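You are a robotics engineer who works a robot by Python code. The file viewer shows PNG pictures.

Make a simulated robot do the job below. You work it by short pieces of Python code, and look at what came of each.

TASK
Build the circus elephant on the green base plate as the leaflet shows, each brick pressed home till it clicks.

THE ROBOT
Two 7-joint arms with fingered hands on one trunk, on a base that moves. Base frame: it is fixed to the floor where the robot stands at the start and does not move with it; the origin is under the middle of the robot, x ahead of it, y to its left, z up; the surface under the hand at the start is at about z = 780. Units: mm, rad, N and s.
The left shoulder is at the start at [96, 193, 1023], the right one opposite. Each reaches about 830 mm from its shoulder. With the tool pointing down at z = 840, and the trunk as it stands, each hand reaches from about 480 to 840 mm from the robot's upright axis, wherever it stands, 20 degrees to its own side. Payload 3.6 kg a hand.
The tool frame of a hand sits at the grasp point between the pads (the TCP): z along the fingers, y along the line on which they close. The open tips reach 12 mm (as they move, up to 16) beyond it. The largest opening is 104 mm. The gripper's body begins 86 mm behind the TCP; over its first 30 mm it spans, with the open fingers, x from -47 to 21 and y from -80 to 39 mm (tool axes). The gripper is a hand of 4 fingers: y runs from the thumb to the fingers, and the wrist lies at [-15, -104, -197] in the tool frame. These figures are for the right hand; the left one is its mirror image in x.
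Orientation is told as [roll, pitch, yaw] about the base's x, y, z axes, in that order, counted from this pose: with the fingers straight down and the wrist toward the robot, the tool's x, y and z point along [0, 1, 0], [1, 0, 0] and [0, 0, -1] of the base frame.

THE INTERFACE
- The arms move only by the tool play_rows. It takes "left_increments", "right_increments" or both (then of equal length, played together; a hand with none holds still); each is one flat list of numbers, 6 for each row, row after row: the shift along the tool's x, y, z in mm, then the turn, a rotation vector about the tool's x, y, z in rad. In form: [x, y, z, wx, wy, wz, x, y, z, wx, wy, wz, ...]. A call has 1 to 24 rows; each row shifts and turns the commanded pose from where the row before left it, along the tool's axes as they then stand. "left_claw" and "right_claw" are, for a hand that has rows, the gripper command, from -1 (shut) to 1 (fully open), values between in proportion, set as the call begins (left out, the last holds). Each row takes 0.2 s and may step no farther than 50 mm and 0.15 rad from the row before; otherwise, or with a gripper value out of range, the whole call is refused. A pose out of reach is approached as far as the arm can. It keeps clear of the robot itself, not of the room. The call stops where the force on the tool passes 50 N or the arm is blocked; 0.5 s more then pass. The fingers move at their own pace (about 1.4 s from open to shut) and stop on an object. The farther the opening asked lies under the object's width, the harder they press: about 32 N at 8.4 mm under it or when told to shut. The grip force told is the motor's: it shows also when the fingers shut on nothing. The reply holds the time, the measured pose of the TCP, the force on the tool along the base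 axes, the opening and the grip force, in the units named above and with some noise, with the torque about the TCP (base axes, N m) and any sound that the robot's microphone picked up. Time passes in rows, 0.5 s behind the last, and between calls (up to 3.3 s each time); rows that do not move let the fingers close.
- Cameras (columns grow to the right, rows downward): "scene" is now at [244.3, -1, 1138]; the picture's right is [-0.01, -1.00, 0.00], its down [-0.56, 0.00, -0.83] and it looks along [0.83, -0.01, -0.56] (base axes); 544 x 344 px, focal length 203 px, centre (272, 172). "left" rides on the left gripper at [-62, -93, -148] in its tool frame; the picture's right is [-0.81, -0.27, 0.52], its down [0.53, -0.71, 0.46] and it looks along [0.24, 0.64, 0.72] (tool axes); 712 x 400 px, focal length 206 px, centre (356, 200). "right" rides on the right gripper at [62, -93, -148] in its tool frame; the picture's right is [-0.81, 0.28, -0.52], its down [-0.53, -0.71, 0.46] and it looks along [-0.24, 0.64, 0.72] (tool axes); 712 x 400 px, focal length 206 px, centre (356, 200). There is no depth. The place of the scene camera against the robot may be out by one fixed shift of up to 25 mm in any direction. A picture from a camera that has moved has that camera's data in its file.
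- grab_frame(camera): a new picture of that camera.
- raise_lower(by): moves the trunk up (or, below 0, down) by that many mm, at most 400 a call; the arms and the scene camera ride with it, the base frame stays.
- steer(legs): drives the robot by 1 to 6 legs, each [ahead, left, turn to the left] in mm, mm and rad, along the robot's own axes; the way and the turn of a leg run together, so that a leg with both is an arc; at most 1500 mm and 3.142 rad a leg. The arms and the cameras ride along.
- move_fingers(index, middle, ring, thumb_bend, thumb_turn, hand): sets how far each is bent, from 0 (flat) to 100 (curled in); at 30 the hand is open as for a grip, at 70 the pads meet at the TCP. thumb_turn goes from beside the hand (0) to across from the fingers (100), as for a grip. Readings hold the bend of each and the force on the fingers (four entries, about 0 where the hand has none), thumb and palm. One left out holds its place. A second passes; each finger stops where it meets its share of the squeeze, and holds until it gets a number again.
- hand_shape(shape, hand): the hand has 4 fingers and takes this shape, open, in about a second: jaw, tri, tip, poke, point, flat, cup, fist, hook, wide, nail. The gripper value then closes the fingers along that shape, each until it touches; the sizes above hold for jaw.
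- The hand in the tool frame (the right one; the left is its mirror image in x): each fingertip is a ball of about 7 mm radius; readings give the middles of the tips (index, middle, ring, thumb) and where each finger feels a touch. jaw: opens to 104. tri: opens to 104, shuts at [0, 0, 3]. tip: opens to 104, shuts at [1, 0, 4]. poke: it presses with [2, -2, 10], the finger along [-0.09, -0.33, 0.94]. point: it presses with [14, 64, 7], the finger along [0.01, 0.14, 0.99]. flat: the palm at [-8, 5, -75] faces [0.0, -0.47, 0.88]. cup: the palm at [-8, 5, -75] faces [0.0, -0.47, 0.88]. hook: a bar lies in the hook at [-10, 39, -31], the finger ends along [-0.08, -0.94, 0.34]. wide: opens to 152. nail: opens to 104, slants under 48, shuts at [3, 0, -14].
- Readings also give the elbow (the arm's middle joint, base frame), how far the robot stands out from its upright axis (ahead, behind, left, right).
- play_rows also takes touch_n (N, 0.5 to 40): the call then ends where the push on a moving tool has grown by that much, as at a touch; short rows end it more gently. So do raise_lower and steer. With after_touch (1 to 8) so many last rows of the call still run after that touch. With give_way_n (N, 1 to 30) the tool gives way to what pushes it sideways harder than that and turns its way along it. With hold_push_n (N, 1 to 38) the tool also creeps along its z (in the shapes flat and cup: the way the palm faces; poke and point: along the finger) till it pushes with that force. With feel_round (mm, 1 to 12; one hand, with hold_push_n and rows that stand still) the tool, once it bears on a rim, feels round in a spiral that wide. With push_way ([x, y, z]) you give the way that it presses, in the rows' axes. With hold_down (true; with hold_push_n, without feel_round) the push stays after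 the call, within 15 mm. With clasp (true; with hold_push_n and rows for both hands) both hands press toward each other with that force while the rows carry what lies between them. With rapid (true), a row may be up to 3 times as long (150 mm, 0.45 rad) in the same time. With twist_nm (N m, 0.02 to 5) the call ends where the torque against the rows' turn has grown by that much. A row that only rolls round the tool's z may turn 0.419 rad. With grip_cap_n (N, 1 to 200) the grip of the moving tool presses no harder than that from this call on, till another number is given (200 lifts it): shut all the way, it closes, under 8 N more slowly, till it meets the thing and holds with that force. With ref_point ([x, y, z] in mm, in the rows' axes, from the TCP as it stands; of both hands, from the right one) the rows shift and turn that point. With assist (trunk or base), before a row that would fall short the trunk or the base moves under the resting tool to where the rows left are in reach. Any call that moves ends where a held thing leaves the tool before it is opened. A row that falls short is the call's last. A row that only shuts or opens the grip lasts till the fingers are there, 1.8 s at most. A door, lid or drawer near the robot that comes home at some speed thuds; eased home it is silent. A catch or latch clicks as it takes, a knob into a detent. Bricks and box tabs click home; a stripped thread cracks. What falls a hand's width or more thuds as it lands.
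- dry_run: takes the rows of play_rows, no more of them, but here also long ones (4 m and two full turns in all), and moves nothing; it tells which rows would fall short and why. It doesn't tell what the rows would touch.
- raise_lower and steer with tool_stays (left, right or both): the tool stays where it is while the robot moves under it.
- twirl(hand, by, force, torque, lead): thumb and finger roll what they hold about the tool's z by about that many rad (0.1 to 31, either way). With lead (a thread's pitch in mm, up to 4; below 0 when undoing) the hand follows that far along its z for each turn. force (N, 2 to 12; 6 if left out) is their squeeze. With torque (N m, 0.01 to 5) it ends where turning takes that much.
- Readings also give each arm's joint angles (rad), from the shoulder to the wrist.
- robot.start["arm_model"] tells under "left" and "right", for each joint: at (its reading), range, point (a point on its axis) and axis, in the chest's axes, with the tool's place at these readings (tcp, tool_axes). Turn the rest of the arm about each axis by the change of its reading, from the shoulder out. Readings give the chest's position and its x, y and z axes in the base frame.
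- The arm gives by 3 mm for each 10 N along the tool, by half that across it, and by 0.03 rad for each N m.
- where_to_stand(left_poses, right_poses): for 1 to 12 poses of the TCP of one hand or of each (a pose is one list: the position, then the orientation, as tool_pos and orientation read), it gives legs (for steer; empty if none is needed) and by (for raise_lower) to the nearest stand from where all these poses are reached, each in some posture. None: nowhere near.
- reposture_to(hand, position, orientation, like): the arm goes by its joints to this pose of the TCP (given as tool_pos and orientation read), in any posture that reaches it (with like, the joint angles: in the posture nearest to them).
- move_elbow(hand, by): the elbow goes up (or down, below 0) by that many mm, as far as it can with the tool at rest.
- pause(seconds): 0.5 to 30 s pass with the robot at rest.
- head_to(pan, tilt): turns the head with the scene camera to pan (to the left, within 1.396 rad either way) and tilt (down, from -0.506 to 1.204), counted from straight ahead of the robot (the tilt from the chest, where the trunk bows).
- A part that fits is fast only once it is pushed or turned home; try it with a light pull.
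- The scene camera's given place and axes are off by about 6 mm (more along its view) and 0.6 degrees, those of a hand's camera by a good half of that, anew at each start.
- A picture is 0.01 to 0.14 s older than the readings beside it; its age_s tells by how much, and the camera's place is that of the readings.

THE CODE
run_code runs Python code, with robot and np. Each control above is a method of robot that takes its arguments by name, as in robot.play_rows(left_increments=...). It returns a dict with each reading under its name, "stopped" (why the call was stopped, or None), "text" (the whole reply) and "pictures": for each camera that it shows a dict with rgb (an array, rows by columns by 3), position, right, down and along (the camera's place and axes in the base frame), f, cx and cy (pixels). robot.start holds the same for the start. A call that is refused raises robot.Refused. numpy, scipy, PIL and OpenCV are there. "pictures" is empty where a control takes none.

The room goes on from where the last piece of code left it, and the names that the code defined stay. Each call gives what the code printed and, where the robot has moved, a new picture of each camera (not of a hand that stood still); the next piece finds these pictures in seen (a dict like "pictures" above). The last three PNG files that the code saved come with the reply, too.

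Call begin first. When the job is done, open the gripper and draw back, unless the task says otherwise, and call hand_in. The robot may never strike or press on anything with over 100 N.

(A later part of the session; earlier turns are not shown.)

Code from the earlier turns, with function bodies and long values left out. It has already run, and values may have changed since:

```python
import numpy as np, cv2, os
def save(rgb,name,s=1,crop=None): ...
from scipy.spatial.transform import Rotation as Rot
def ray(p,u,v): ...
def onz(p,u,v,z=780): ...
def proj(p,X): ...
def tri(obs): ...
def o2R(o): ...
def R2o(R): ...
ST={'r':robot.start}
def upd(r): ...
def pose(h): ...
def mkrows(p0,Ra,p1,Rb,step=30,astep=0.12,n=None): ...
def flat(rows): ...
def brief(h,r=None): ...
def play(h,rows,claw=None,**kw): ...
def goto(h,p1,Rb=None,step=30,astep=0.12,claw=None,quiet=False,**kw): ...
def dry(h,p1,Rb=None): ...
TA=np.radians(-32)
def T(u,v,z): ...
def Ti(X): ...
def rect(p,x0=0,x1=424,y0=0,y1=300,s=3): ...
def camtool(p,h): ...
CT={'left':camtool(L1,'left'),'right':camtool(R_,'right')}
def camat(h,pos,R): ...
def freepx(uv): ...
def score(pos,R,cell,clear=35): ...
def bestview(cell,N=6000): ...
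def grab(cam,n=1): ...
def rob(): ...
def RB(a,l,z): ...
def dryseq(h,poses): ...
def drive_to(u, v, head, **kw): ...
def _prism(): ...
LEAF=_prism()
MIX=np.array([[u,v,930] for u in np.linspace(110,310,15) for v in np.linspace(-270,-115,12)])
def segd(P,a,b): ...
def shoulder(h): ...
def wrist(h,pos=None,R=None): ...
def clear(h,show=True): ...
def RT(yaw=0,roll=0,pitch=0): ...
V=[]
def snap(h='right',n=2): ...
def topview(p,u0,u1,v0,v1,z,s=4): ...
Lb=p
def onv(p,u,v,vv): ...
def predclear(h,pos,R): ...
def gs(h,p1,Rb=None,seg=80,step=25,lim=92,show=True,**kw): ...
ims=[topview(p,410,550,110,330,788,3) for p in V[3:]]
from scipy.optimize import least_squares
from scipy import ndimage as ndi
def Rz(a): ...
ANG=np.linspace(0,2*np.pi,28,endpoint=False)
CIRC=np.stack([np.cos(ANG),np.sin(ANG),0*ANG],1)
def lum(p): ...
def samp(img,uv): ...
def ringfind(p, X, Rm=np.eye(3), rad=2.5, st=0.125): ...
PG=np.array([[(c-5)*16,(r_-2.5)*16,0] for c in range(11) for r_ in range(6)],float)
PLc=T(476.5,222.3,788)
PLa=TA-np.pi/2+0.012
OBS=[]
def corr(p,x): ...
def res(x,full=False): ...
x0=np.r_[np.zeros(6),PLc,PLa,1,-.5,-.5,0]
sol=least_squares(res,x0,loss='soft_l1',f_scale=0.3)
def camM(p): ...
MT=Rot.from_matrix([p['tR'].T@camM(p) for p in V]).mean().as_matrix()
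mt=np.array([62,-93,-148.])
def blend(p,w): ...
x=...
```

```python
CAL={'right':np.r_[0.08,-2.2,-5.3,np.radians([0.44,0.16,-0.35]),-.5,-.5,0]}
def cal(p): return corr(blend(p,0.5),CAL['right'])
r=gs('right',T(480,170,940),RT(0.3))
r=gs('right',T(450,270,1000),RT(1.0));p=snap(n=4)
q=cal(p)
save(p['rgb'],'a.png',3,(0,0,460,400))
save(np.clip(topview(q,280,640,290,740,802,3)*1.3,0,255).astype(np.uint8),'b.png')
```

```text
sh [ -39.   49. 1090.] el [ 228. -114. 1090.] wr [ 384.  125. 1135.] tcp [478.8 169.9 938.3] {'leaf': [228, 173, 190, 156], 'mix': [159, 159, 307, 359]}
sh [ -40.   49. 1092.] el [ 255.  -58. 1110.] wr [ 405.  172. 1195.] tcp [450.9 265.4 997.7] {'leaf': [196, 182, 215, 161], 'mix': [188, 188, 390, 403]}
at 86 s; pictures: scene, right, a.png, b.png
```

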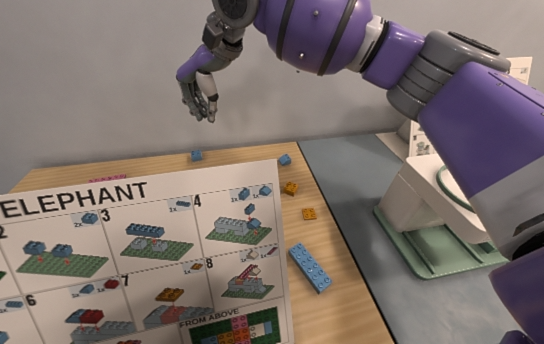

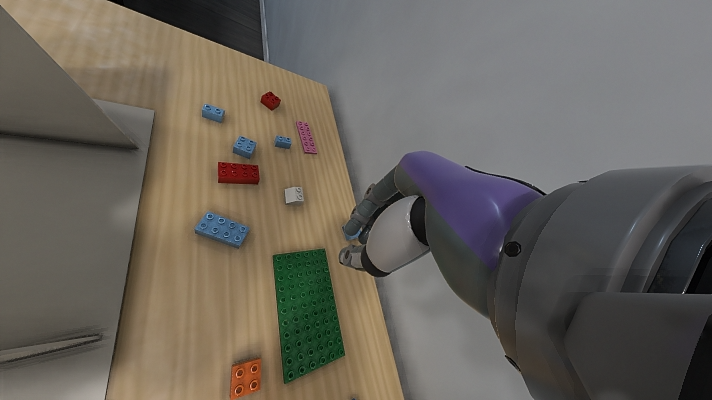

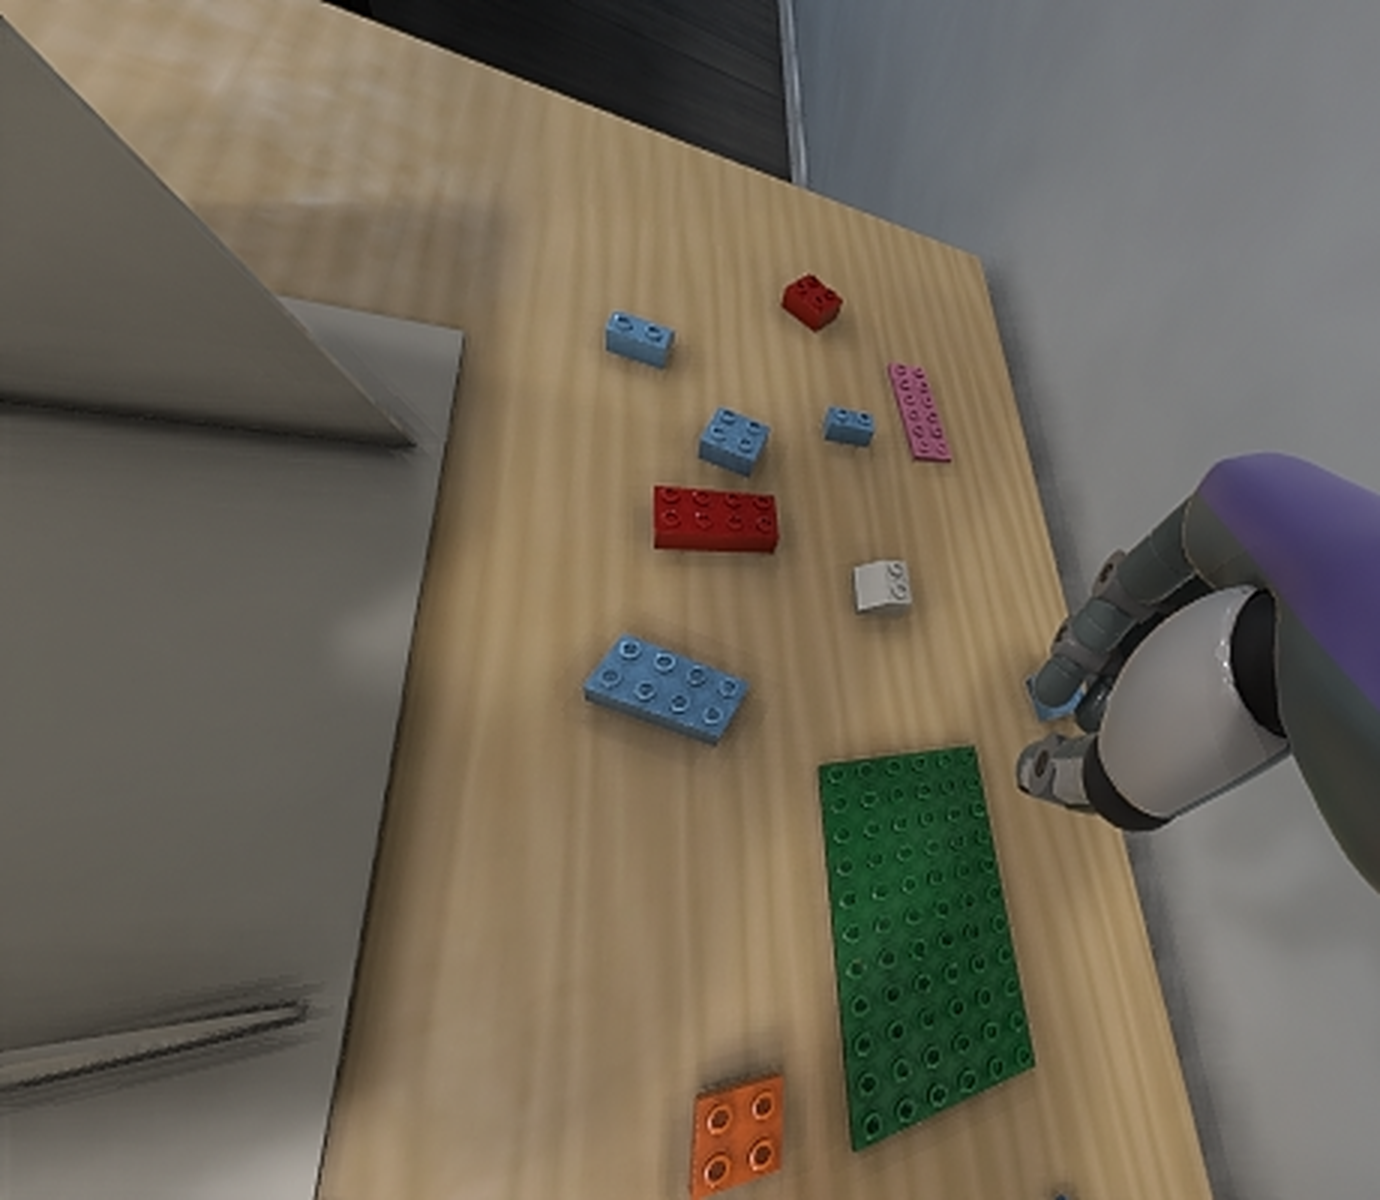

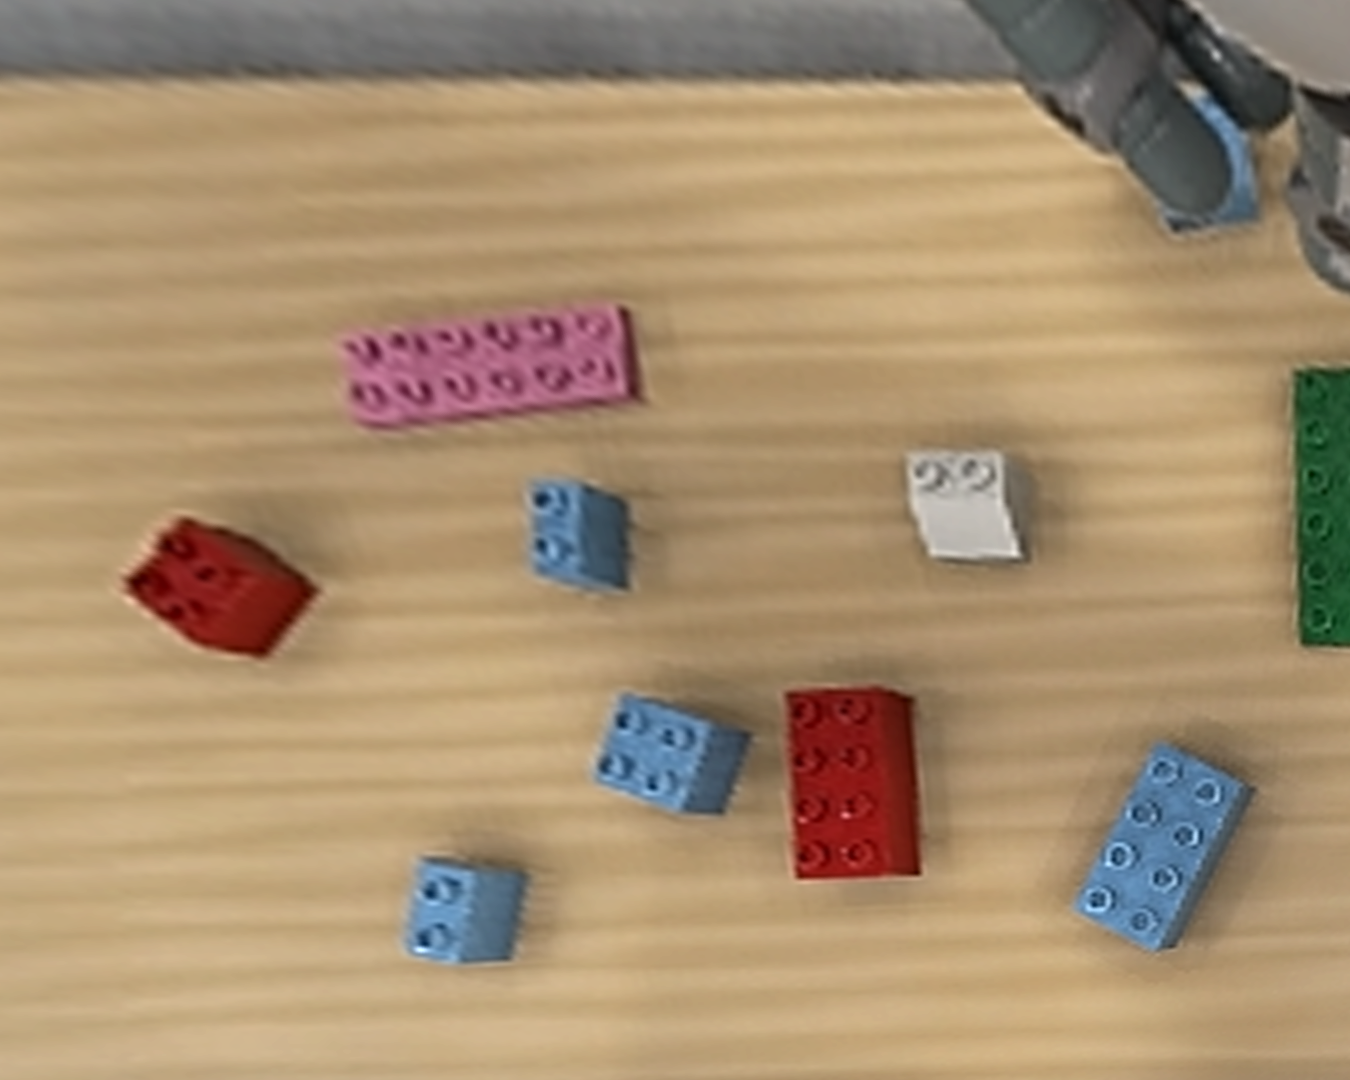

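```python
for uv in [(779/3,0),(791/3,180/3)]: print('foot',Ti(onz(q,*uv,0)))
for uv in [(978/3,256/3),(1210/3,1190/3),(325/3,0)]: print('edge',Ti(onz(q,*uv,783)))
for uv in [(463/3,331/3),(316/3,1195/3)]: print('leafbase',Ti(onz(q,*uv,783)))
for uv in [(245/2,650/2),(420/2,400/2)]: pass
for uv in [(136,192),(275,86)]: print('foot L',Ti(onz(seen['left'] if 'left' in seen else Lb,*uv,0)))
r=gs('right',T(470,200,930),RT(0.3))
r=upd(robot.hand_shape(shape='tri',hand='right'));print(r['right_fingertips'],r['right_width'],r['right_bend'])
r=play('right',[[0]*6]*6,claw=-0.05);print(r['right_fingertips'],r['right_width'],r['right_bend'])
```

```text
foot [ 657.34 3186.06    0.  ]
foot [ 648.12 2166.24    0.  ]
edge [628.74 839.79 783.  ]
edge [625.75  45.15 783.  ]
edge [158.83 840.38 783.  ]
leafbase [254.17 579.01 783.  ]
leafbase [263.87 186.37 783.  ]
foot L [ 673.49 1909.43    0.  ]
foot L [561.35 790.82   0.  ]
sh [ -40.   49. 1093.] el [ 236. -100. 1092.] wr [ 374.  153. 1128.] tcp [470.1 198.1 931. ] {'leaf': [221, 155, 175, 145], 'mix': [162, 162, 326, 380]}
[[9.1, 56.3, 3.2], [-9.1, 57.7, 5.1], [-24.1, -6.8, -52.7], [0.8, -58.0, 2.4]] 97.6 [32.0, 31.0, 94.0, 33.0, 97.0]
[[7.1, 33.0, 4.5], [-9.3, 32.4, 4.6], [-25.7, -6.4, -54.5], [-0.4, -32.4, 3.0]] 49.1 [51.0, 51.0, 95.0, 52.0, 100.0]
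at 91 s; pictures: scene, right
```

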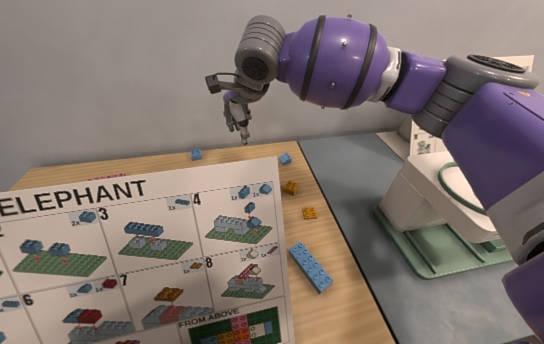

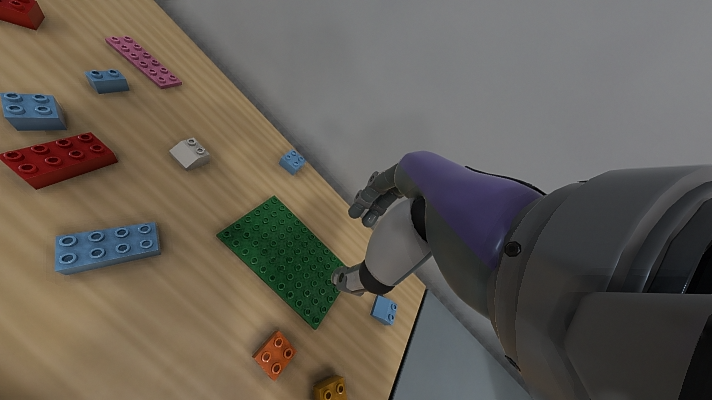

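```python
PL=dict(c=T(477.8,224.1,792.6),a=TA+np.radians(-88.73))   # stud-top centre of the base plate
def isgreen(p,uv):
    u,v=int(round(uv[0])),int(round(uv[1]))
    if not(6<u<705 and 6<v<393): return False
    px=p['rgb'][v-4:v+5,u-4:u+5].reshape(-1,3).astype(float)
    return np.mean((px[:,1]>1.3*px[:,0]+3)&(px[:,1]>1.2*px[:,2]))>0.93
def lock(q,verbose=False,rad=3.0):
    # refine the camera pose on the base plate's studs
    Rp=Rz(PL['a']);Xs=PL['c']+PG@Rp.T;q0=q;x=np.zeros(6)
    for it in range(2):
        ks=[];uvs=[]
        for k,X in enumerate(Xs):
            if (X-q['position'])@q['along']<30 or not isgreen(q,proj(q,X)[0]): continue
            Y,s=ringfind(q,X,Rp,rad if it==0 else 1.2)
            if s>0.05: ks.append(k);uvs.append(proj(q,Y)[0])
        if len(ks)<6: print('lock failed',len(ks));return q0
        uvs=np.array(uvs)
        f=lambda x:np.r_[(proj(corr(q0,x),Xs[ks])-uvs).ravel()/0.2,x[:3]/1.0,x[3:]/0.002]
        s=least_squares(f,x,loss='soft_l1');x=s.x;q=corr(q0,x)
    q['n']=len(ks);q['rms']=np.sqrt(np.median(s.fun[:-6]**2))*0.2
    if verbose: print('lock',len(ks),round(q['rms'],2),'shift',(q['position']-q0['position']).round(2),np.degrees(x[3:]).round(2))
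    return q
QV=[lock(cal(p),True) for p in V[:12]]
def studs_multi(qs,X0):
    obs=[]
    for q in qs:
        uv=proj(q,X0)[0]
        if not(10<uv[0]<700 and 10<uv[1]<390): continue
        Y,s=ringfind(q,X0,rad=4)
        if s>0.06: obs.append((q,*proj(q,Y)[0]))
    return obs
save(np.clip(np.hstack([topview(QV[i],340,430,120,200,806,5) for i in(1,2,3)])*1.3,0,255).astype(np.uint8),'a.png')
save(np.clip(np.hstack([topview(QV[i],550,640,300,380,806,5) for i in(2,5,7)])*1.3,0,255).astype(np.uint8),'b.png')
```

```text
lock 50 0.08 shift [-0.26  0.03  0.24] [-0.07 -0.06 -0.  ]
lock 49 0.05 shift [ 0.48 -0.16  0.44] [ 0.01 -0.04  0.03]
lock 51 0.06 shift [0.45 0.55 0.98] [ 0.03 -0.04 -0.02]
lock 55 0.05 shift [-0.06 -0.28  1.08] [ 0.02 -0.03 -0.  ]
lock 54 0.03 shift [0.13 0.17 1.19] [-0.07 -0.05  0.07]
lock 57 0.02 shift [-0.18  0.46  0.53] [-0.01  0.03 -0.05]
lock 52 0.06 shift [0.09 0.47 0.7 ] [-0.04 -0.07 -0.16]
lock 50 0.04 shift [-0.22  0.18  0.18] [-0.05 -0.03  0.01]
lock 58 0.02 shift [-0.66  0.15  0.55] [-0.03 -0.09  0.09]
lock 50 0.04 shift [-0.63 -0.44  0.47] [-0.01 -0.07 -0.02]
lock 55 0.02 shift [0.6  0.35 1.19] [-0.06 -0.11  0.01]
lock 51 0.07 shift [-0.2   0.63  0.86] [-0.04 -0.07 -0.04]
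at 91 s; pictures: a.png, b.png
```

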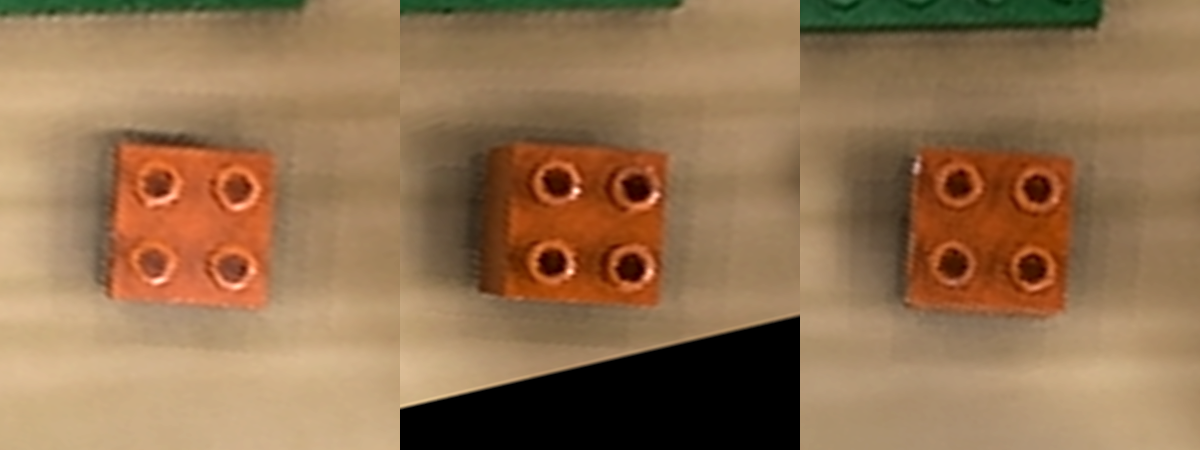

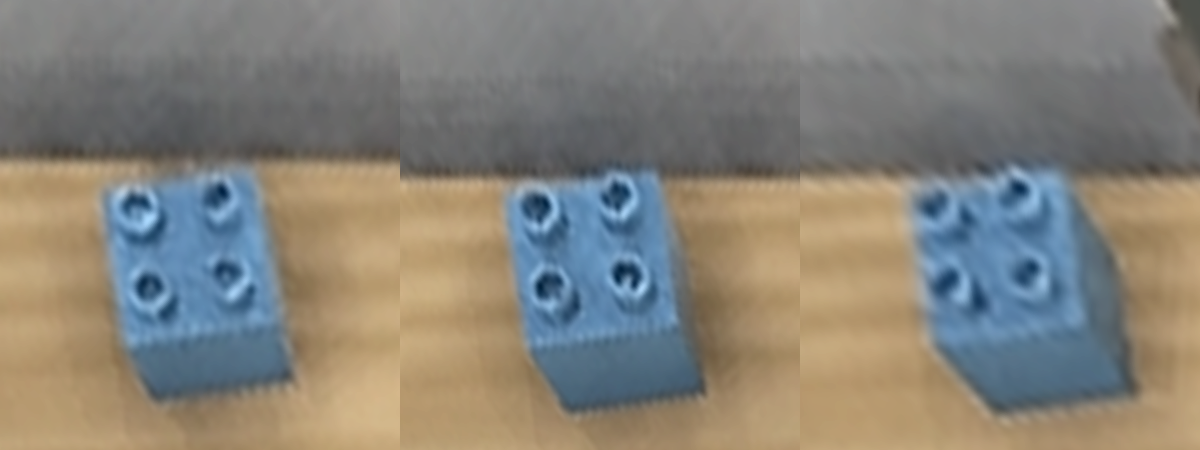

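```python
DIM=dict(H=19.2,S=4.6,P=6.4,lip=4.0)
def model(kind,H=None,S=None):
    # origin: middle of the underside; x = long axis. slope: studs at -x, falls toward +x
    S=S or DIM['S']
    if kind=='slope':
        H=H or DIM['H'];a=15.9;l=DIM['lip']
        prof=[(-a,0),(a,0),(a,l),(0,H),(-a,H)];studs=[(-8,-8),(-8,8)];b=15.9
    else:
        nx,ny,t=kind;H=H or DIM[t];a=nx*8-.1;b=ny*8-.1
        prof=[(-a,0),(a,0),(a,H),(-a,H)];studs=[((i-(nx-1)/2)*16,(j-(ny-1)/2)*16) for i in range(nx) for j in range(ny)]
    E=[];n=len(prof);N=[]
    for i in range(n):
        (x0,z0),(x1,z1)=prof[i],prof[(i+1)%n];v=np.array([z1-z0,0,-(x1-x0)]);N.append(v/np.linalg.norm(v))
    for i in range(n):
        (x0,z0),(x1,z1)=prof[i],prof[(i+1)%n]
        for s in(-1,1): E.append((np.array([x0,s*b,z0]),np.array([x1,s*b,z1]),N[i],np.array([0,s,0.])))
        E.append((np.array([x0,-b,z0]),np.array([x0,b,z0]),N[i],N[i-1]))
    return dict(E=E,studs=np.array([[x,y,H+S] for x,y in studs]),H=H)
def visE(m,q,c,R):
    o=R.T@(q['position']-c);out=[]
    for i,(a,b,n1,n2) in enumerate(m['E']):
        d=o-(a+b)/2;d/=np.linalg.norm(d);f1,f2=n1@d,n2@d
        if max(f1,f2)>0.02: out.append((i,f1,f2))
    return out
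def draw(q,items,s=8,pad=14,gain=1.4,box=None):
    pts=np.vstack([proj(q,c+np.array([e[k] for e in m['E'] for k in(0,1)])@R.T) for m,c,R in items])
    x0,y0=np.maximum(np.floor(pts.min(0))-pad,0).astype(int);x1,y1=np.minimum(np.ceil(pts.max(0))+pad,[712,400]).astype(int)
    if box: x0,y0,x1,y1=box
    im=cv2.resize(np.clip(q['rgb'][y0:y1,x0:x1]*gain,0,255).astype(np.uint8),None,fx=s,fy=s,interpolation=cv2.INTER_CUBIC)
    tp=lambda X:np.round(((proj(q,X)-[x0,y0]+0.5)*s-0.5)*16).astype(np.int32)
    cols=[(255,255,0),(255,0,255),(0,255,255),(255,255,255)]
    for j,(m,c,R) in enumerate(items):
        for i,_,_ in visE(m,q,c,R):
            a,b=m['E'][i][:2];cv2.polylines(im,[tp(c+np.array([a,b])@R.T)],False,cols[j%4],1,cv2.LINE_AA,4)
        for st in m['studs']: cv2.polylines(im,[tp(c+(st+3.95*CIRC)@R.T)],True,cols[j%4],1,cv2.LINE_AA,4)
    return im
def hcat(ims):
    h=max(i.shape[0] for i in ims);return np.hstack([np.pad(i,((0,h-i.shape[0]),(0,4),(0,0))) for i in ims])
def vcat(ims):
    w=max(i.shape[1] for i in ims);return np.vstack([np.pad(i,((0,4),(0,w-i.shape[1]),(0,0))) for i in ims])
def edgeobs(m,q,c,R,rad,mask=None):
    if 'F' not in q: q['F']=[cv2.GaussianBlur(q['rgb'][...,k].astype(np.float32),(0,0),0.5) for k in range(3)]
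    ts=np.arange(-rad,rad+.01,0.1);out=[]
    for i,f1,f2 in visE(m,q,c,R):
        if min(abs(f1),abs(f2))<0.12: continue
        a,b=m['E'][i][:2];L=np.linalg.norm(b-a)
        if L<8: continue
        ab=proj(q,c+np.array([a,b])@R.T);d=ab[1]-ab[0]
        if np.linalg.norm(d)<6: continue
        d/=np.linalg.norm(d);nn=np.array([-d[1],d[0]]);k=max(2,int(L/4))
        for t in np.linspace(2.5/L,1-2.5/L,k):
            uv=proj(q,c+R@(a+t*(b-a)))[0]
            if not(4<uv[0]<707 and 4<uv[1]<395): continue
            if mask is not None and mask[int(uv[1]),int(uv[0])]: continue
            P=uv+ts[:,None,None]*nn+np.array([-1,0,1])[None,:,None]*d
            g=np.sqrt(sum((samp(F,P+.7*nn)-samp(F,P-.7*nn)).mean(1)**2 for F in q['F']));j=g.argmax()
            if 0<j<len(ts)-1 and g[j]>8: out.append((i,t,nn,uv+ts[j]*nn,min(1,g[j]/30)))
    return out
def studobs(m,q,c,R,rad,mask=None):
    out=[]
    for i,st in enumerate(m['studs']):
        X=c+R@st;uv=proj(q,X)[0]
        if not(8<uv[0]<703 and 8<uv[1]<391): continue
        if mask is not None:
            w=proj(q,X+4.5*CIRC@R.T).astype(int)
            if mask[np.clip(w[:,1],0,399),np.clip(w[:,0],0,711)].mean()>0.15: continue
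        Y,s=ringfind(q,X,R,rad)
        if s>0.035: out.append((i,proj(q,Y)[0]))
    return out
def mres(m,q,c,R,eo,so):
    r=[]
    if eo:
        X=np.array([m['E'][i][0]+t*(m['E'][i][1]-m['E'][i][0]) for i,t,_,_,_ in eo])
        r.append(((proj(q,c+X@R.T)-np.array([e[3] for e in eo]))*np.array([e[2] for e in eo])).sum(1)*np.array([e[4] for e in eo])/0.5)
    if so: r.append((proj(q,c+m['studs'][[i for i,_ in so]]@R.T)-np.array([u for _,u in so])).ravel()/0.2)
    return np.concatenate(r) if r else np.zeros(0)
def fitdims(kind,qs,x):
    for rad in(3,2,1.2,1.2):
        mk=lambda x:(model(kind,x[4],x[5]),T(*x[:3]),Rz(TA+x[3]))
        m,c,R=mk(x);ob=[(edgeobs(m,q,c,R,rad),studobs(m,q,c,R,rad)) for q in qs]
        def f(x):
            m,c,R=mk(x);return np.concatenate([mres(m,q,c,R,*o) for q,o in zip(qs,ob)])
        s=least_squares(f,x,loss='cauchy');x=s.x
    return x,mk(x)
x,it=fitdims((2,2,'H'),[QV[i] for i in(1,2,3,4,5,6,7,8,9,10)],np.array([591,341,783,0.16,19.2,4.6]));print(x,x[2]+x[4],x[2]+x[4]+x[5])
a=hcat([draw(QV[i],[it]) for i in(4,5,7)])
x,it=fitdims((11,6,'P'),[QV[i] for i in(3,4,7,9,10)],np.array([477.8,224.1,783,PL['a']-TA,5,4.6]));print(x,x[2]+x[4],x[2]+x[4]+x[5])
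save(vcat([a,draw(QV[10],[it],6)]),'a.png')
```

```text
[592.37 343.77 782.46   0.15  18.53   4.61] 800.9906839268704 805.6041433883628
[477.79 224.1  783.06  -1.55   4.67   4.9 ] 787.7325954859539 792.6337467109022
at 91 s; pictures: a.png
```

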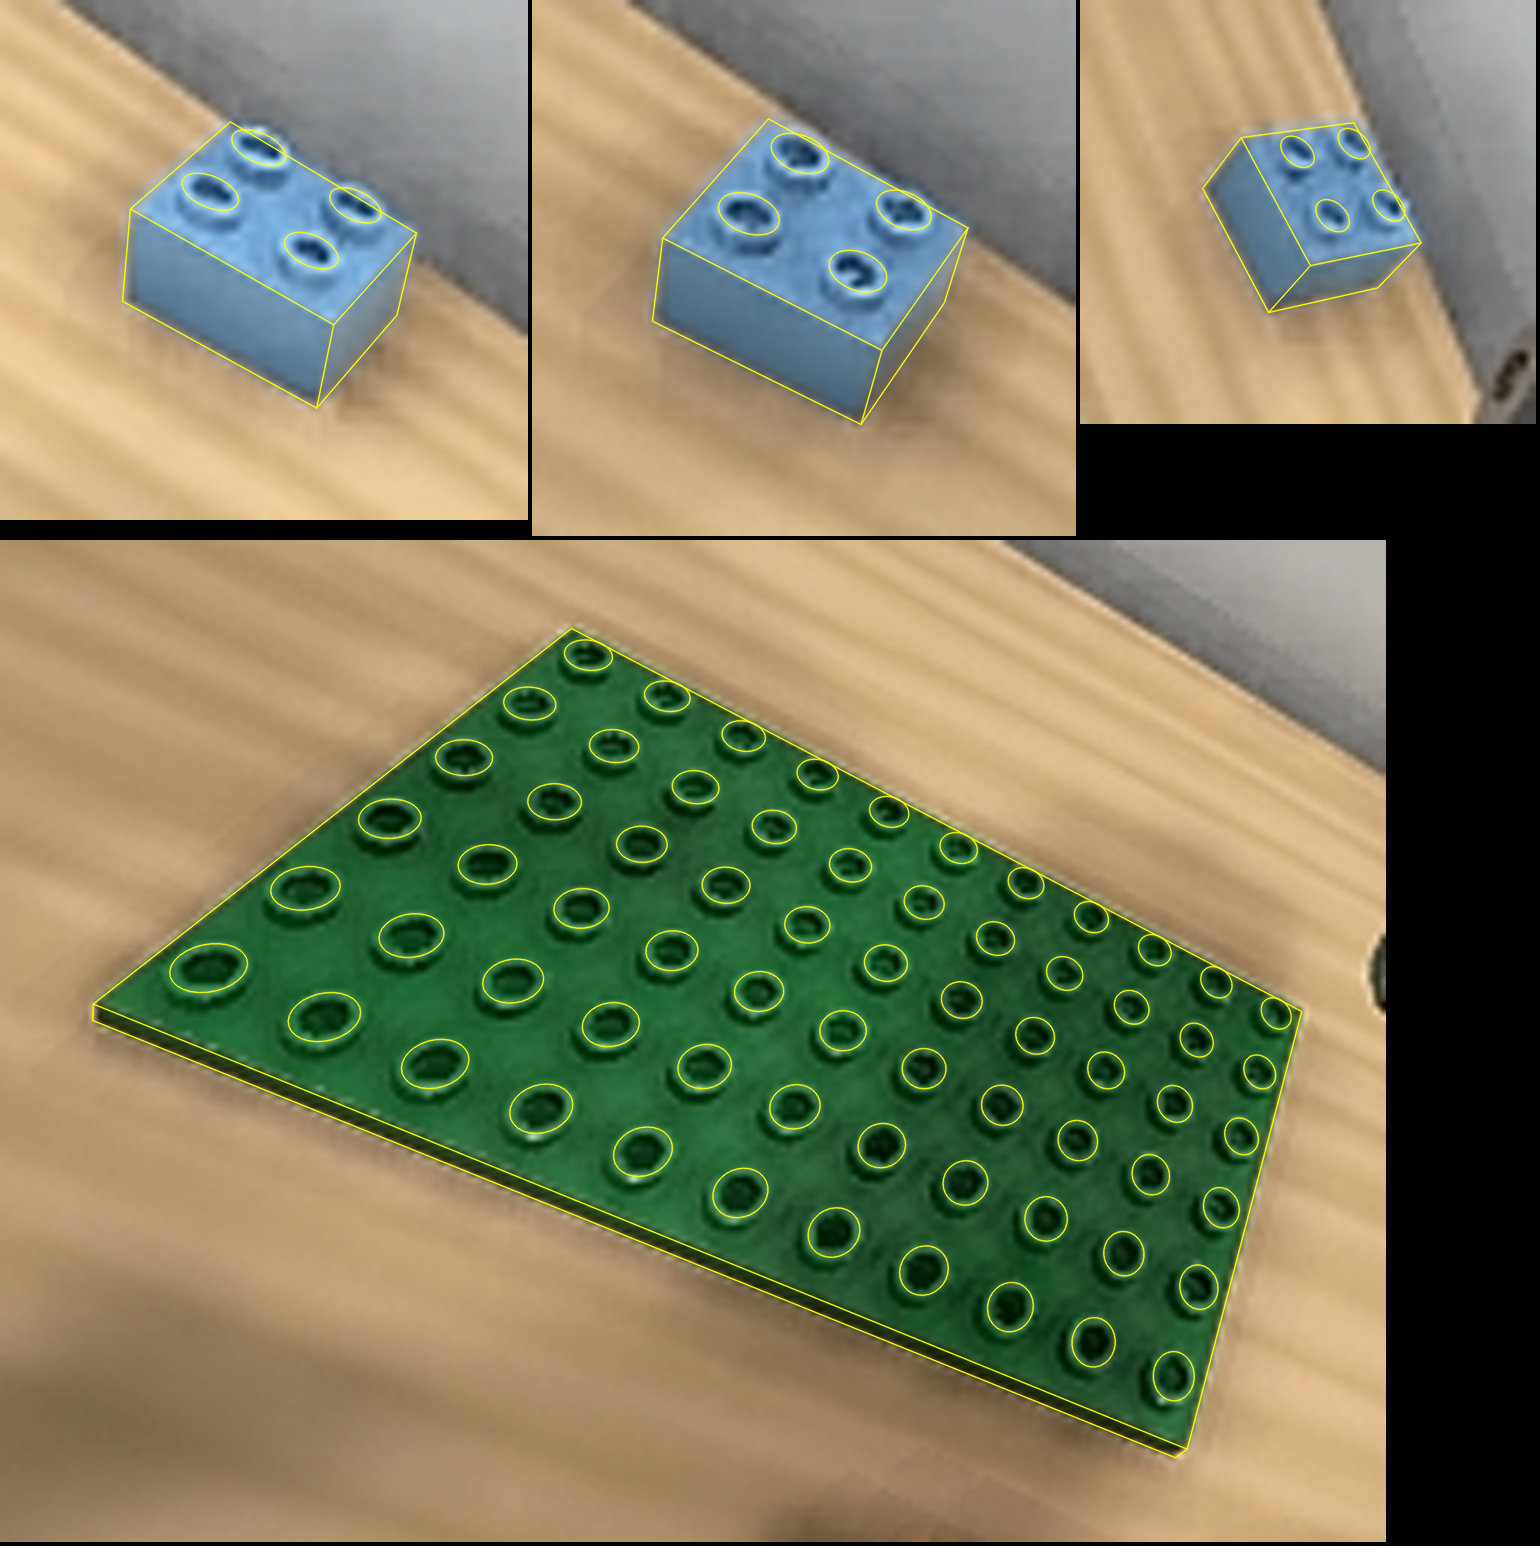

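```python
ZT=781.7;ZP=788.0
def fitflat(kind,qs,x,z=ZT,rads=(3.5,2,1.2),masks=None,freez=False):
    m=model(kind);x=np.r_[x[:3],z].astype(float)
    for rad in rads:
        c,R=T(x[0],x[1],x[3]),Rz(TA+x[2])
        ob=[(edgeobs(m,q,c,R,rad,masks and masks[i]),studobs(m,q,c,R,rad,masks and masks[i])) for i,q in enumerate(qs)]
        f=lambda x:np.r_[np.concatenate([mres(m,q,T(x[0],x[1],x[3]),Rz(TA+x[2]),*o) for q,o in zip(qs,ob)]),(x[3]-z)*(0.3 if freez else 100)]
        s=least_squares(f,x,loss='cauchy',x_scale=[1,1,.03,1]);x=s.x
    return x,(m,T(x[0],x[1],x[3]),Rz(TA+x[2]))
B={'b4':((2,2,'H'),[592.4,343.8,0.15]),'b2':((2,2,'H'),[389,525,-0.36]),'b24':((4,2,'H'),[358,356,-0.46]),'white':('slope',[471,420,np.pi+0.03]),'red':((2,2,'H'),[447,678,0.85]),
   'pink':((6,2,'P'),[522,580,np.pi/2+0.1]),'b3':((2,1,'H'),[465,555,0]),'b1':('slope',[335,600,np.pi/2-0.15]),'orange':((2,2,'H'),[385,161,-0.06]),'red24':((4,2,'H'),[379,461,0.03])}
ims=[]
for k,(kind,x) in B.items():
    qs=[QV[11]] if k!='b4' else [QV[5],QV[4]]
    x,it=fitflat(kind,qs,x);B[k]=(kind,x[:3]);print(k,x[:2],round(np.degrees(x[2]),1));ims.append(draw(qs[0],[it],6,8))
save(vcat([hcat(ims[:5]),hcat(ims[5:])]),'a.png')
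r=gs('right',T(450,100,900),RT(0.0))
r=upd(robot.move_elbow(hand='right',by=200));print(r['stopped'],r['right_joint angles']);clear('right')
r=gs('right',T(450,150,860),RT(0.0))
r=gs('right',T(450,150,860),RT(0.8))
r=gs('right',T(450,100,900),RT(0.0));print(r['right_joint angles'])
```

```text
b4 [592.59 343.9 ] 8.7
b2 [388.49 524.7 ] -19.8
b24 [357.11 355.38] -27.0
white [474.73 423.19] 178.2
red [445.73 679.28] 52.8
pink [524.66 593.13] 96.4
b3 [463.7  556.27] -0.1
b1 [335.59 602.16] 81.7
orange [384.91 160.9 ] -3.7
red24 [378.19 462.4 ] 2.9
sh [ -40.   49. 1093.] el [ 193. -158. 1080.] wr [ 349.   86. 1097.] tcp [452.8 101.1 900.3] {'leaf': [250, 155, 156, 139], 'mix': [150, 150, 237, 307]}
None [2.885, 0.993, -2.501, 1.937, -1.99, 0.962, -1.745]
sh [ -39.   48. 1092.] el [ 191. -137. 1200.] wr [ 347.   87. 1098.] tcp [450.7 101.3 900.7] {'leaf': [259, 155, 155, 137], 'mix': [229, 236, 237, 308]}
sh [ -39.   48. 1092.] el [ 222. -102. 1166.] wr [ 345.  135. 1056.] tcp [449.2 149.4 859.1] {'leaf': [236, 125, 129, 136], 'mix': [218, 219, 270, 340]}
sh [ -40.   48. 1094.] el [ 203. -146. 1123.] wr [ 389.   66. 1057.] tcp [450.9 150.2 859.8] {'leaf': [250, 188, 193, 124], 'mix': [185, 174, 233, 255]}
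sh [ -38.   49. 1088.] el [ 193. -155. 1140.] wr [ 346.   86. 1096.] tcp [450.8 101.4 899.7] {'leaf': [254, 153, 153, 137], 'mix': [194, 199, 236, 307]}
[2.585, 1.129, -2.077, 1.946, -2.075, 1.159, -1.84]
at 101 s; pictures: scene, right, a.png
```

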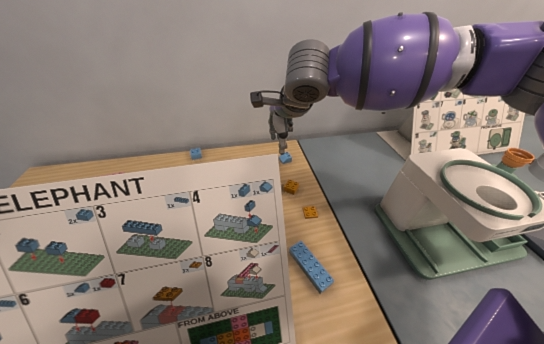

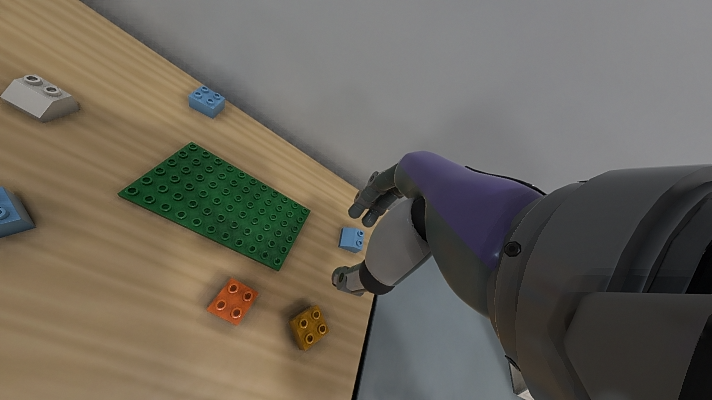

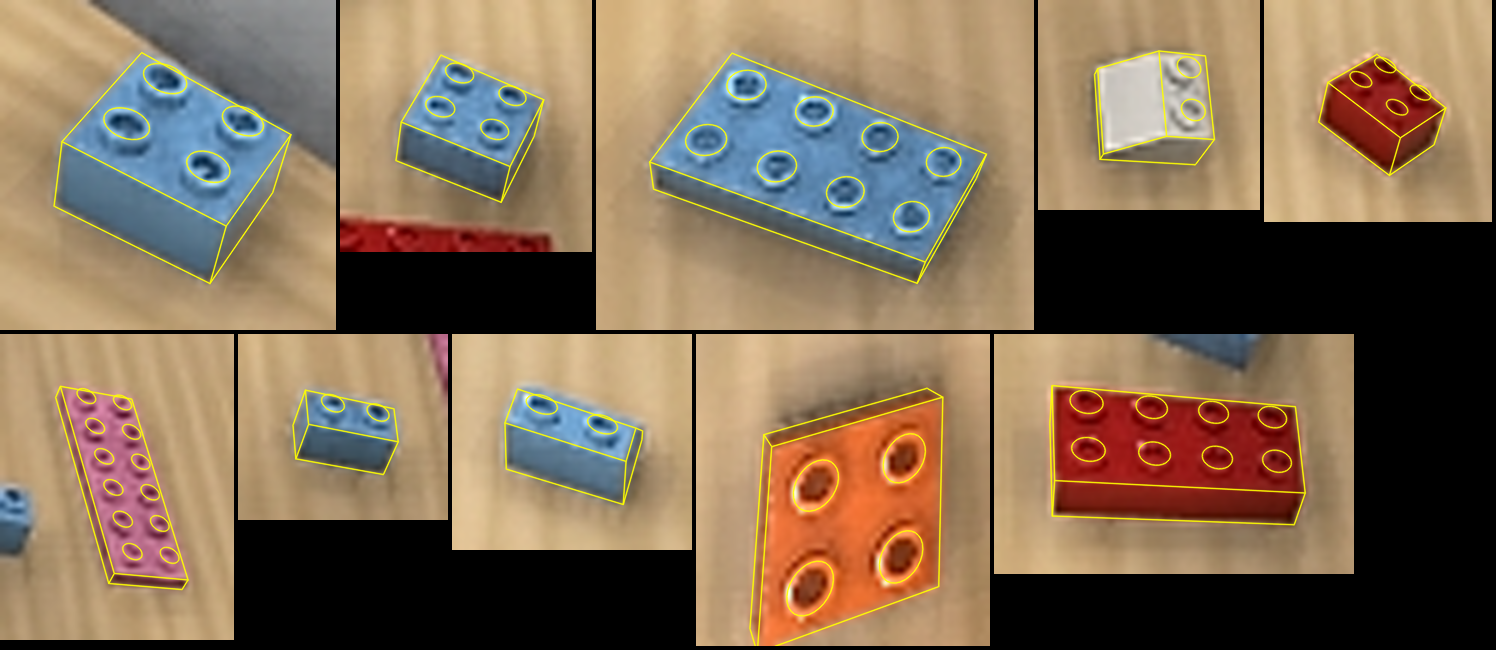

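```python
def tpose(p):
    # tool pose as seen from the (locked) camera
    return p['position']-camM(p)@CM['R'].T@CM['t'],camM(p)@CM['R'].T
def setCM(h):
    global CM
    CM=CMS[h]
CMS={'right':dict(t=mt+MT@CAL['right'][:3],R=MT@Rot.from_rotvec(CAL['right'][3:6]).as_matrix())};setCM('right');print(CM['t'])
def look(h='right',n=4,verbose=True):
    p=snap(h,n);q=lock(cal(p),verbose);return q
r=gs('right',T(465,105,830),RT(0.0),claw=-0.4)
r=upd(robot.move_elbow(hand='right',by=40));clear('right')
r=gs('right',T(465,105,803),RT(0.0))
r=play('right',[[0,0,1.0,0,0,0]]*16,touch_n=2);brief('right');print(r['right_fingertips'],r['right_finger forces'])
q=look();brief('right');print(Ti(tpose(q)[0]),R2o(tpose(q)[1]),Ti(pose('right')[0]),ST['r']['right_finger forces'])
```

```text
[  64.4   -94.83 -152.88]
sh [ -39.   48. 1086.] el [ 208. -138. 1122.] wr [ 360.   91. 1028.] tcp [463.3 105.3 830.1] {'leaf': [245, 154, 157, 155], 'mix': [183, 168, 228, 294]}
sh [ -40.   50. 1086.] el [ 216. -121. 1160.] wr [ 362.   91. 1028.] tcp [465.3 105.9 831. ] {'leaf': [242, 155, 158, 157], 'mix': [209, 192, 228, 295]}
sh [ -39.   50. 1084.] el [ 219. -125. 1133.] wr [361.  89. 999.] tcp [464.2 103.4 802. ] {'leaf': [239, 159, 164, 165], 'mix': [192, 166, 219, 289]}
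right t 106.7 pos [874.8, -95.7, 792.5] ori [0.002, 0.002, -0.564] F [0.2, 0.4, 0.4] w 30.4 gf 0.1 elb [535.8, -163.5, 1103.0] stop stopped in row 12 (right hand): the force on the tool changed by as much as was asked; the commanded pose now lies on the row's line, as far along as the tool got
[[10.0, 22.7, 4.2], [-8.9, 23.1, 3.7], [-25.1, -7.6, -55.1], [0.0, -22.5, 2.5]] [0.0, 0.0, 0.0, 0.0, 0.3, 0.0]
lock 55 0.01 shift [ 0.57 -0.31  0.74] [-0.1  -0.09 -0.04]
right t 107.2 pos [874.8, -95.7, 792.5] ori [0.002, 0.002, -0.564] F [0.1, 0.1, 0.3] w 30.4 gf 0.1 elb [535.8, -163.5, 1103.0] stop None
[465.38 103.12 793.43] [ 0.    0.   -0.56] [466.08 102.92 792.5 ] [0.0, 0.0, 0.0, 0.0, 0.3, 0.1]
at 107 s; pictures: scene, right
```

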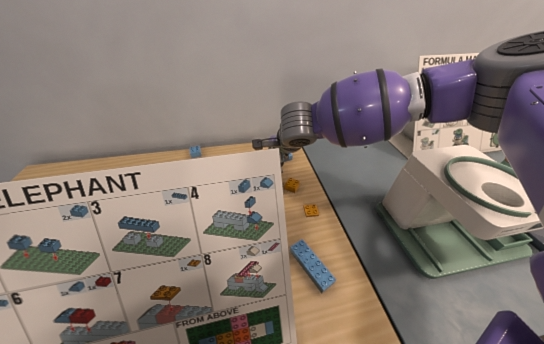

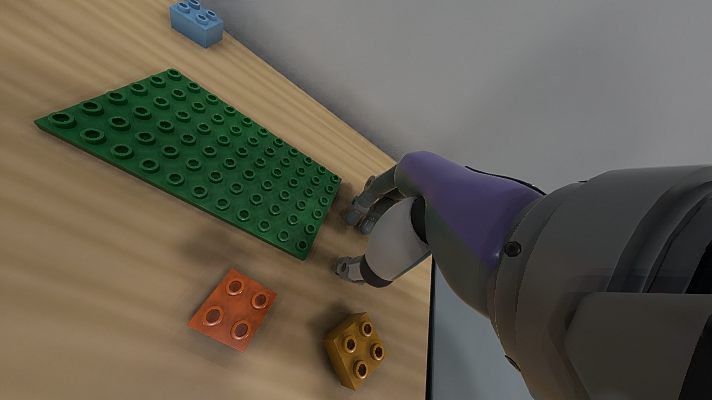

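```python
def tipsdraw(q,h,box=(315,175,405,305),s=8):
    tp,tR=tpose(q);x0,y0,x1,y1=box
    im=draw(q,[(model((2,2,'H')),T(0,0,0)+[5000,0,0],np.eye(3))],s,box=box,gain=1.8)
    for i in(0,1,3):
        X=tp+tR@np.array(ST['r'][h+'_fingertips'][i]);uv=proj(q,X)[0];rr=7*q['f']/((X-q['position'])@q['along'])
        cv2.circle(im,tuple(((uv-[x0,y0]+.5)*s).astype(int)),int(rr*s),(255,255,0),1,cv2.LINE_AA)
    return im
a=tipsdraw(q,'right')
r=gs('right',T(465,105,850),RT(0.0));
r=gs('right',T(440,20,930),RT(-0.2));q=look()
save(a,'a.png');save(np.clip(topview(QV[0],110,560,0,200,800,2.5)*1.3,0,255).astype(np.uint8),'b.png');Qr=q
```

```text
sh [ -39.   50. 1083.] el [ 206. -139. 1128.] wr [ 361.   89. 1047.] tcp [464.9 104.9 849.7] {'leaf': [245, 156, 158, 153], 'mix': [187, 178, 231, 297]}
sh [ -39.   48. 1086.] el [ 156. -197. 1118.] wr [ 335.   25. 1128.] tcp [439.9  19.3 931.1] {'leaf': [263, 194, 193, 155], 'mix': [178, 188, 178, 266]}
lock 55 0.04 shift [ 0.3  -1.19  1.08] [-0.04 -0.08  0.08]
at 111 s; pictures: scene, right, a.png, b.png
```

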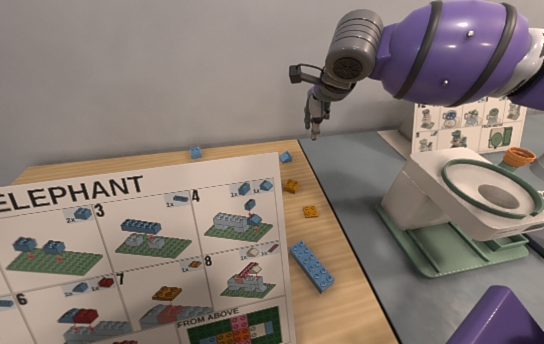

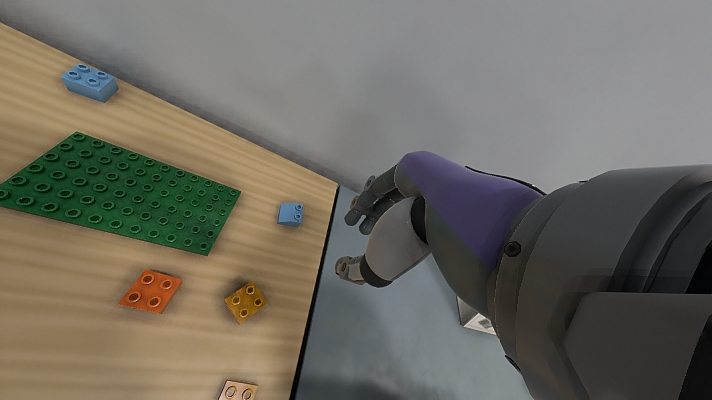

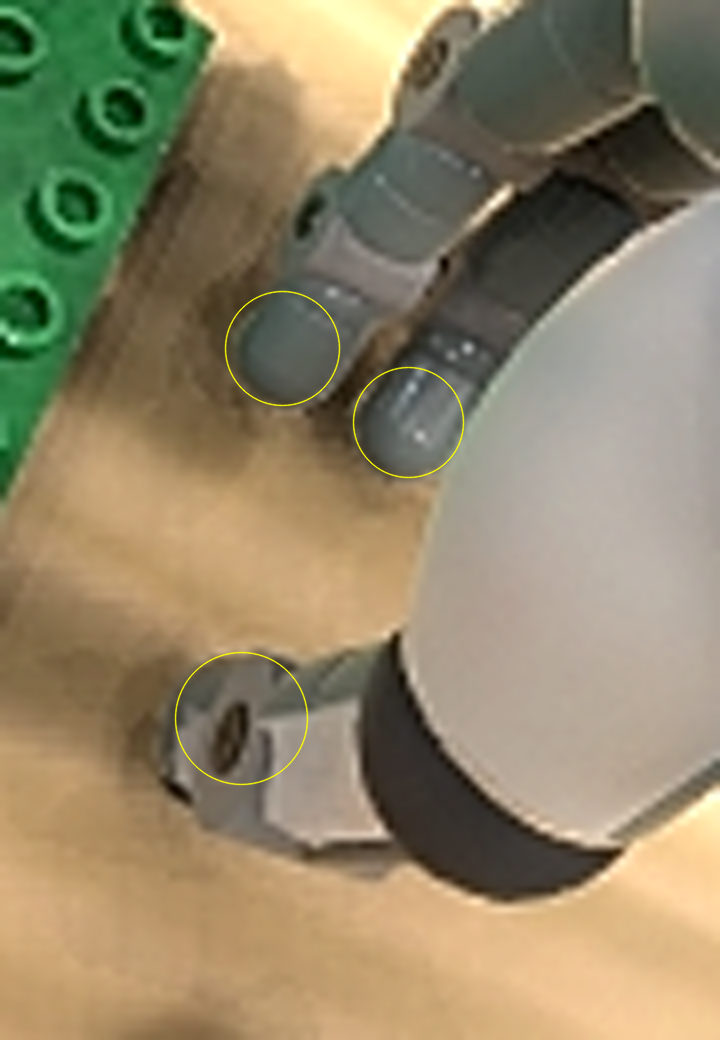

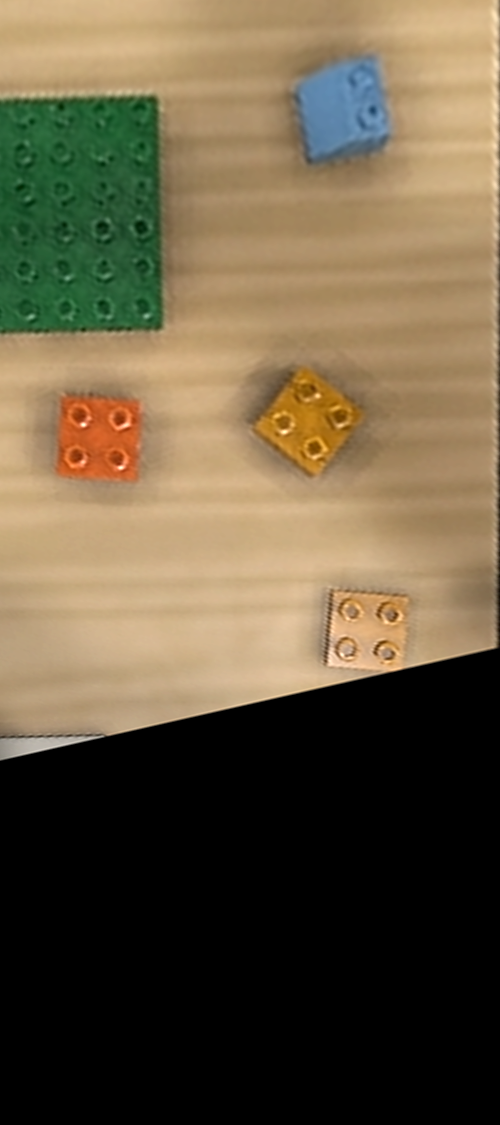

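```python
LEAF=_prism()+[5,0,0]
for k,kind,x,qs in[('sl','slope',[514,63,np.pi/2+0.2],[Qr,QV[0],QV[1]]),('yp',(2,2,'P'),[309,53,-0.05],[QV[0]]),('yb',(2,2,'H'),[391,77,0.9],[Qr,QV[0]])]:
    x,it=fitflat(kind,qs,x);B[k]=(kind,x[:3]);print(k,x[:2],np.degrees(x[2]))
B['b26']=((6,2,'H'),np.array([177,97,0.0]))
r=gs('right',T(340,0,1020),RT(0.2))
r=upd(robot.raise_lower(by=190));clear('right')
p_,h_=rob();d=T(-520,300,0)-p_
r=drive_to(-520,300,h_);clear('right')
def RR(yaw=0,roll=0,pitch=0): return Rz(rob()[1])@o2R([roll,pitch,yaw])
seq=[(RB(380,-450,1000),RR(-0.3)),(RB(200,-420,700),RR(0,0,0.3)),(RB(40,-370,600),RR(0.3,0,0.35))]
print([Ti(s[0]) for s in seq],dryseq('right',seq))
```

```text
sl [519.66  61.26] 98.01913493716755
yp [306.28  50.31] -4.179923610427343
yb [391.92  76.18] 51.401644502934545
sh [ -40.   49. 1091.] el [  79. -241. 1093.] wr [ 244.  -38. 1217.] tcp [ 341.4   -1.7 1019.4] {'leaf': [272, 258, 192, 167], 'mix': [165, 165, 147, 285]}
sh [ -93.   30. 1285.] el [  70. -237. 1293.] wr [ 242.  -38. 1405.] tcp [ 340.8   -1.  1207.9] {'leaf': [411, 407, 253, 330], 'mix': [364, 364, 301, 454]}
robot [-515.11  296.72    0.  ] 0.35650536063818544 None [482.0, 260.0, 513.0, 567.0]
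sh [-426.  124. 1286.] el [-259. -145. 1292.] wr [ -89.   58. 1407.] tcp [   8.7   95.7 1209.6] {'leaf': [618, 486, 275, 446], 'mix': [517, 509, 364, 538]}
[array([  -1.95,    7.64, 1000.  ]), array([-181.1 ,  -27.07,  700.  ]), array([-348.49,  -36.05,  600.  ])] every row is in reach
right fingertips at the last pose, as now bent (base frame): [[129.0, 228.0, 588.0], [131.0, 211.0, 588.0], [125.0, 194.0, 654.0], [88.0, 215.0, 605.0]]
at 118 s; pictures: scene, right, left
```

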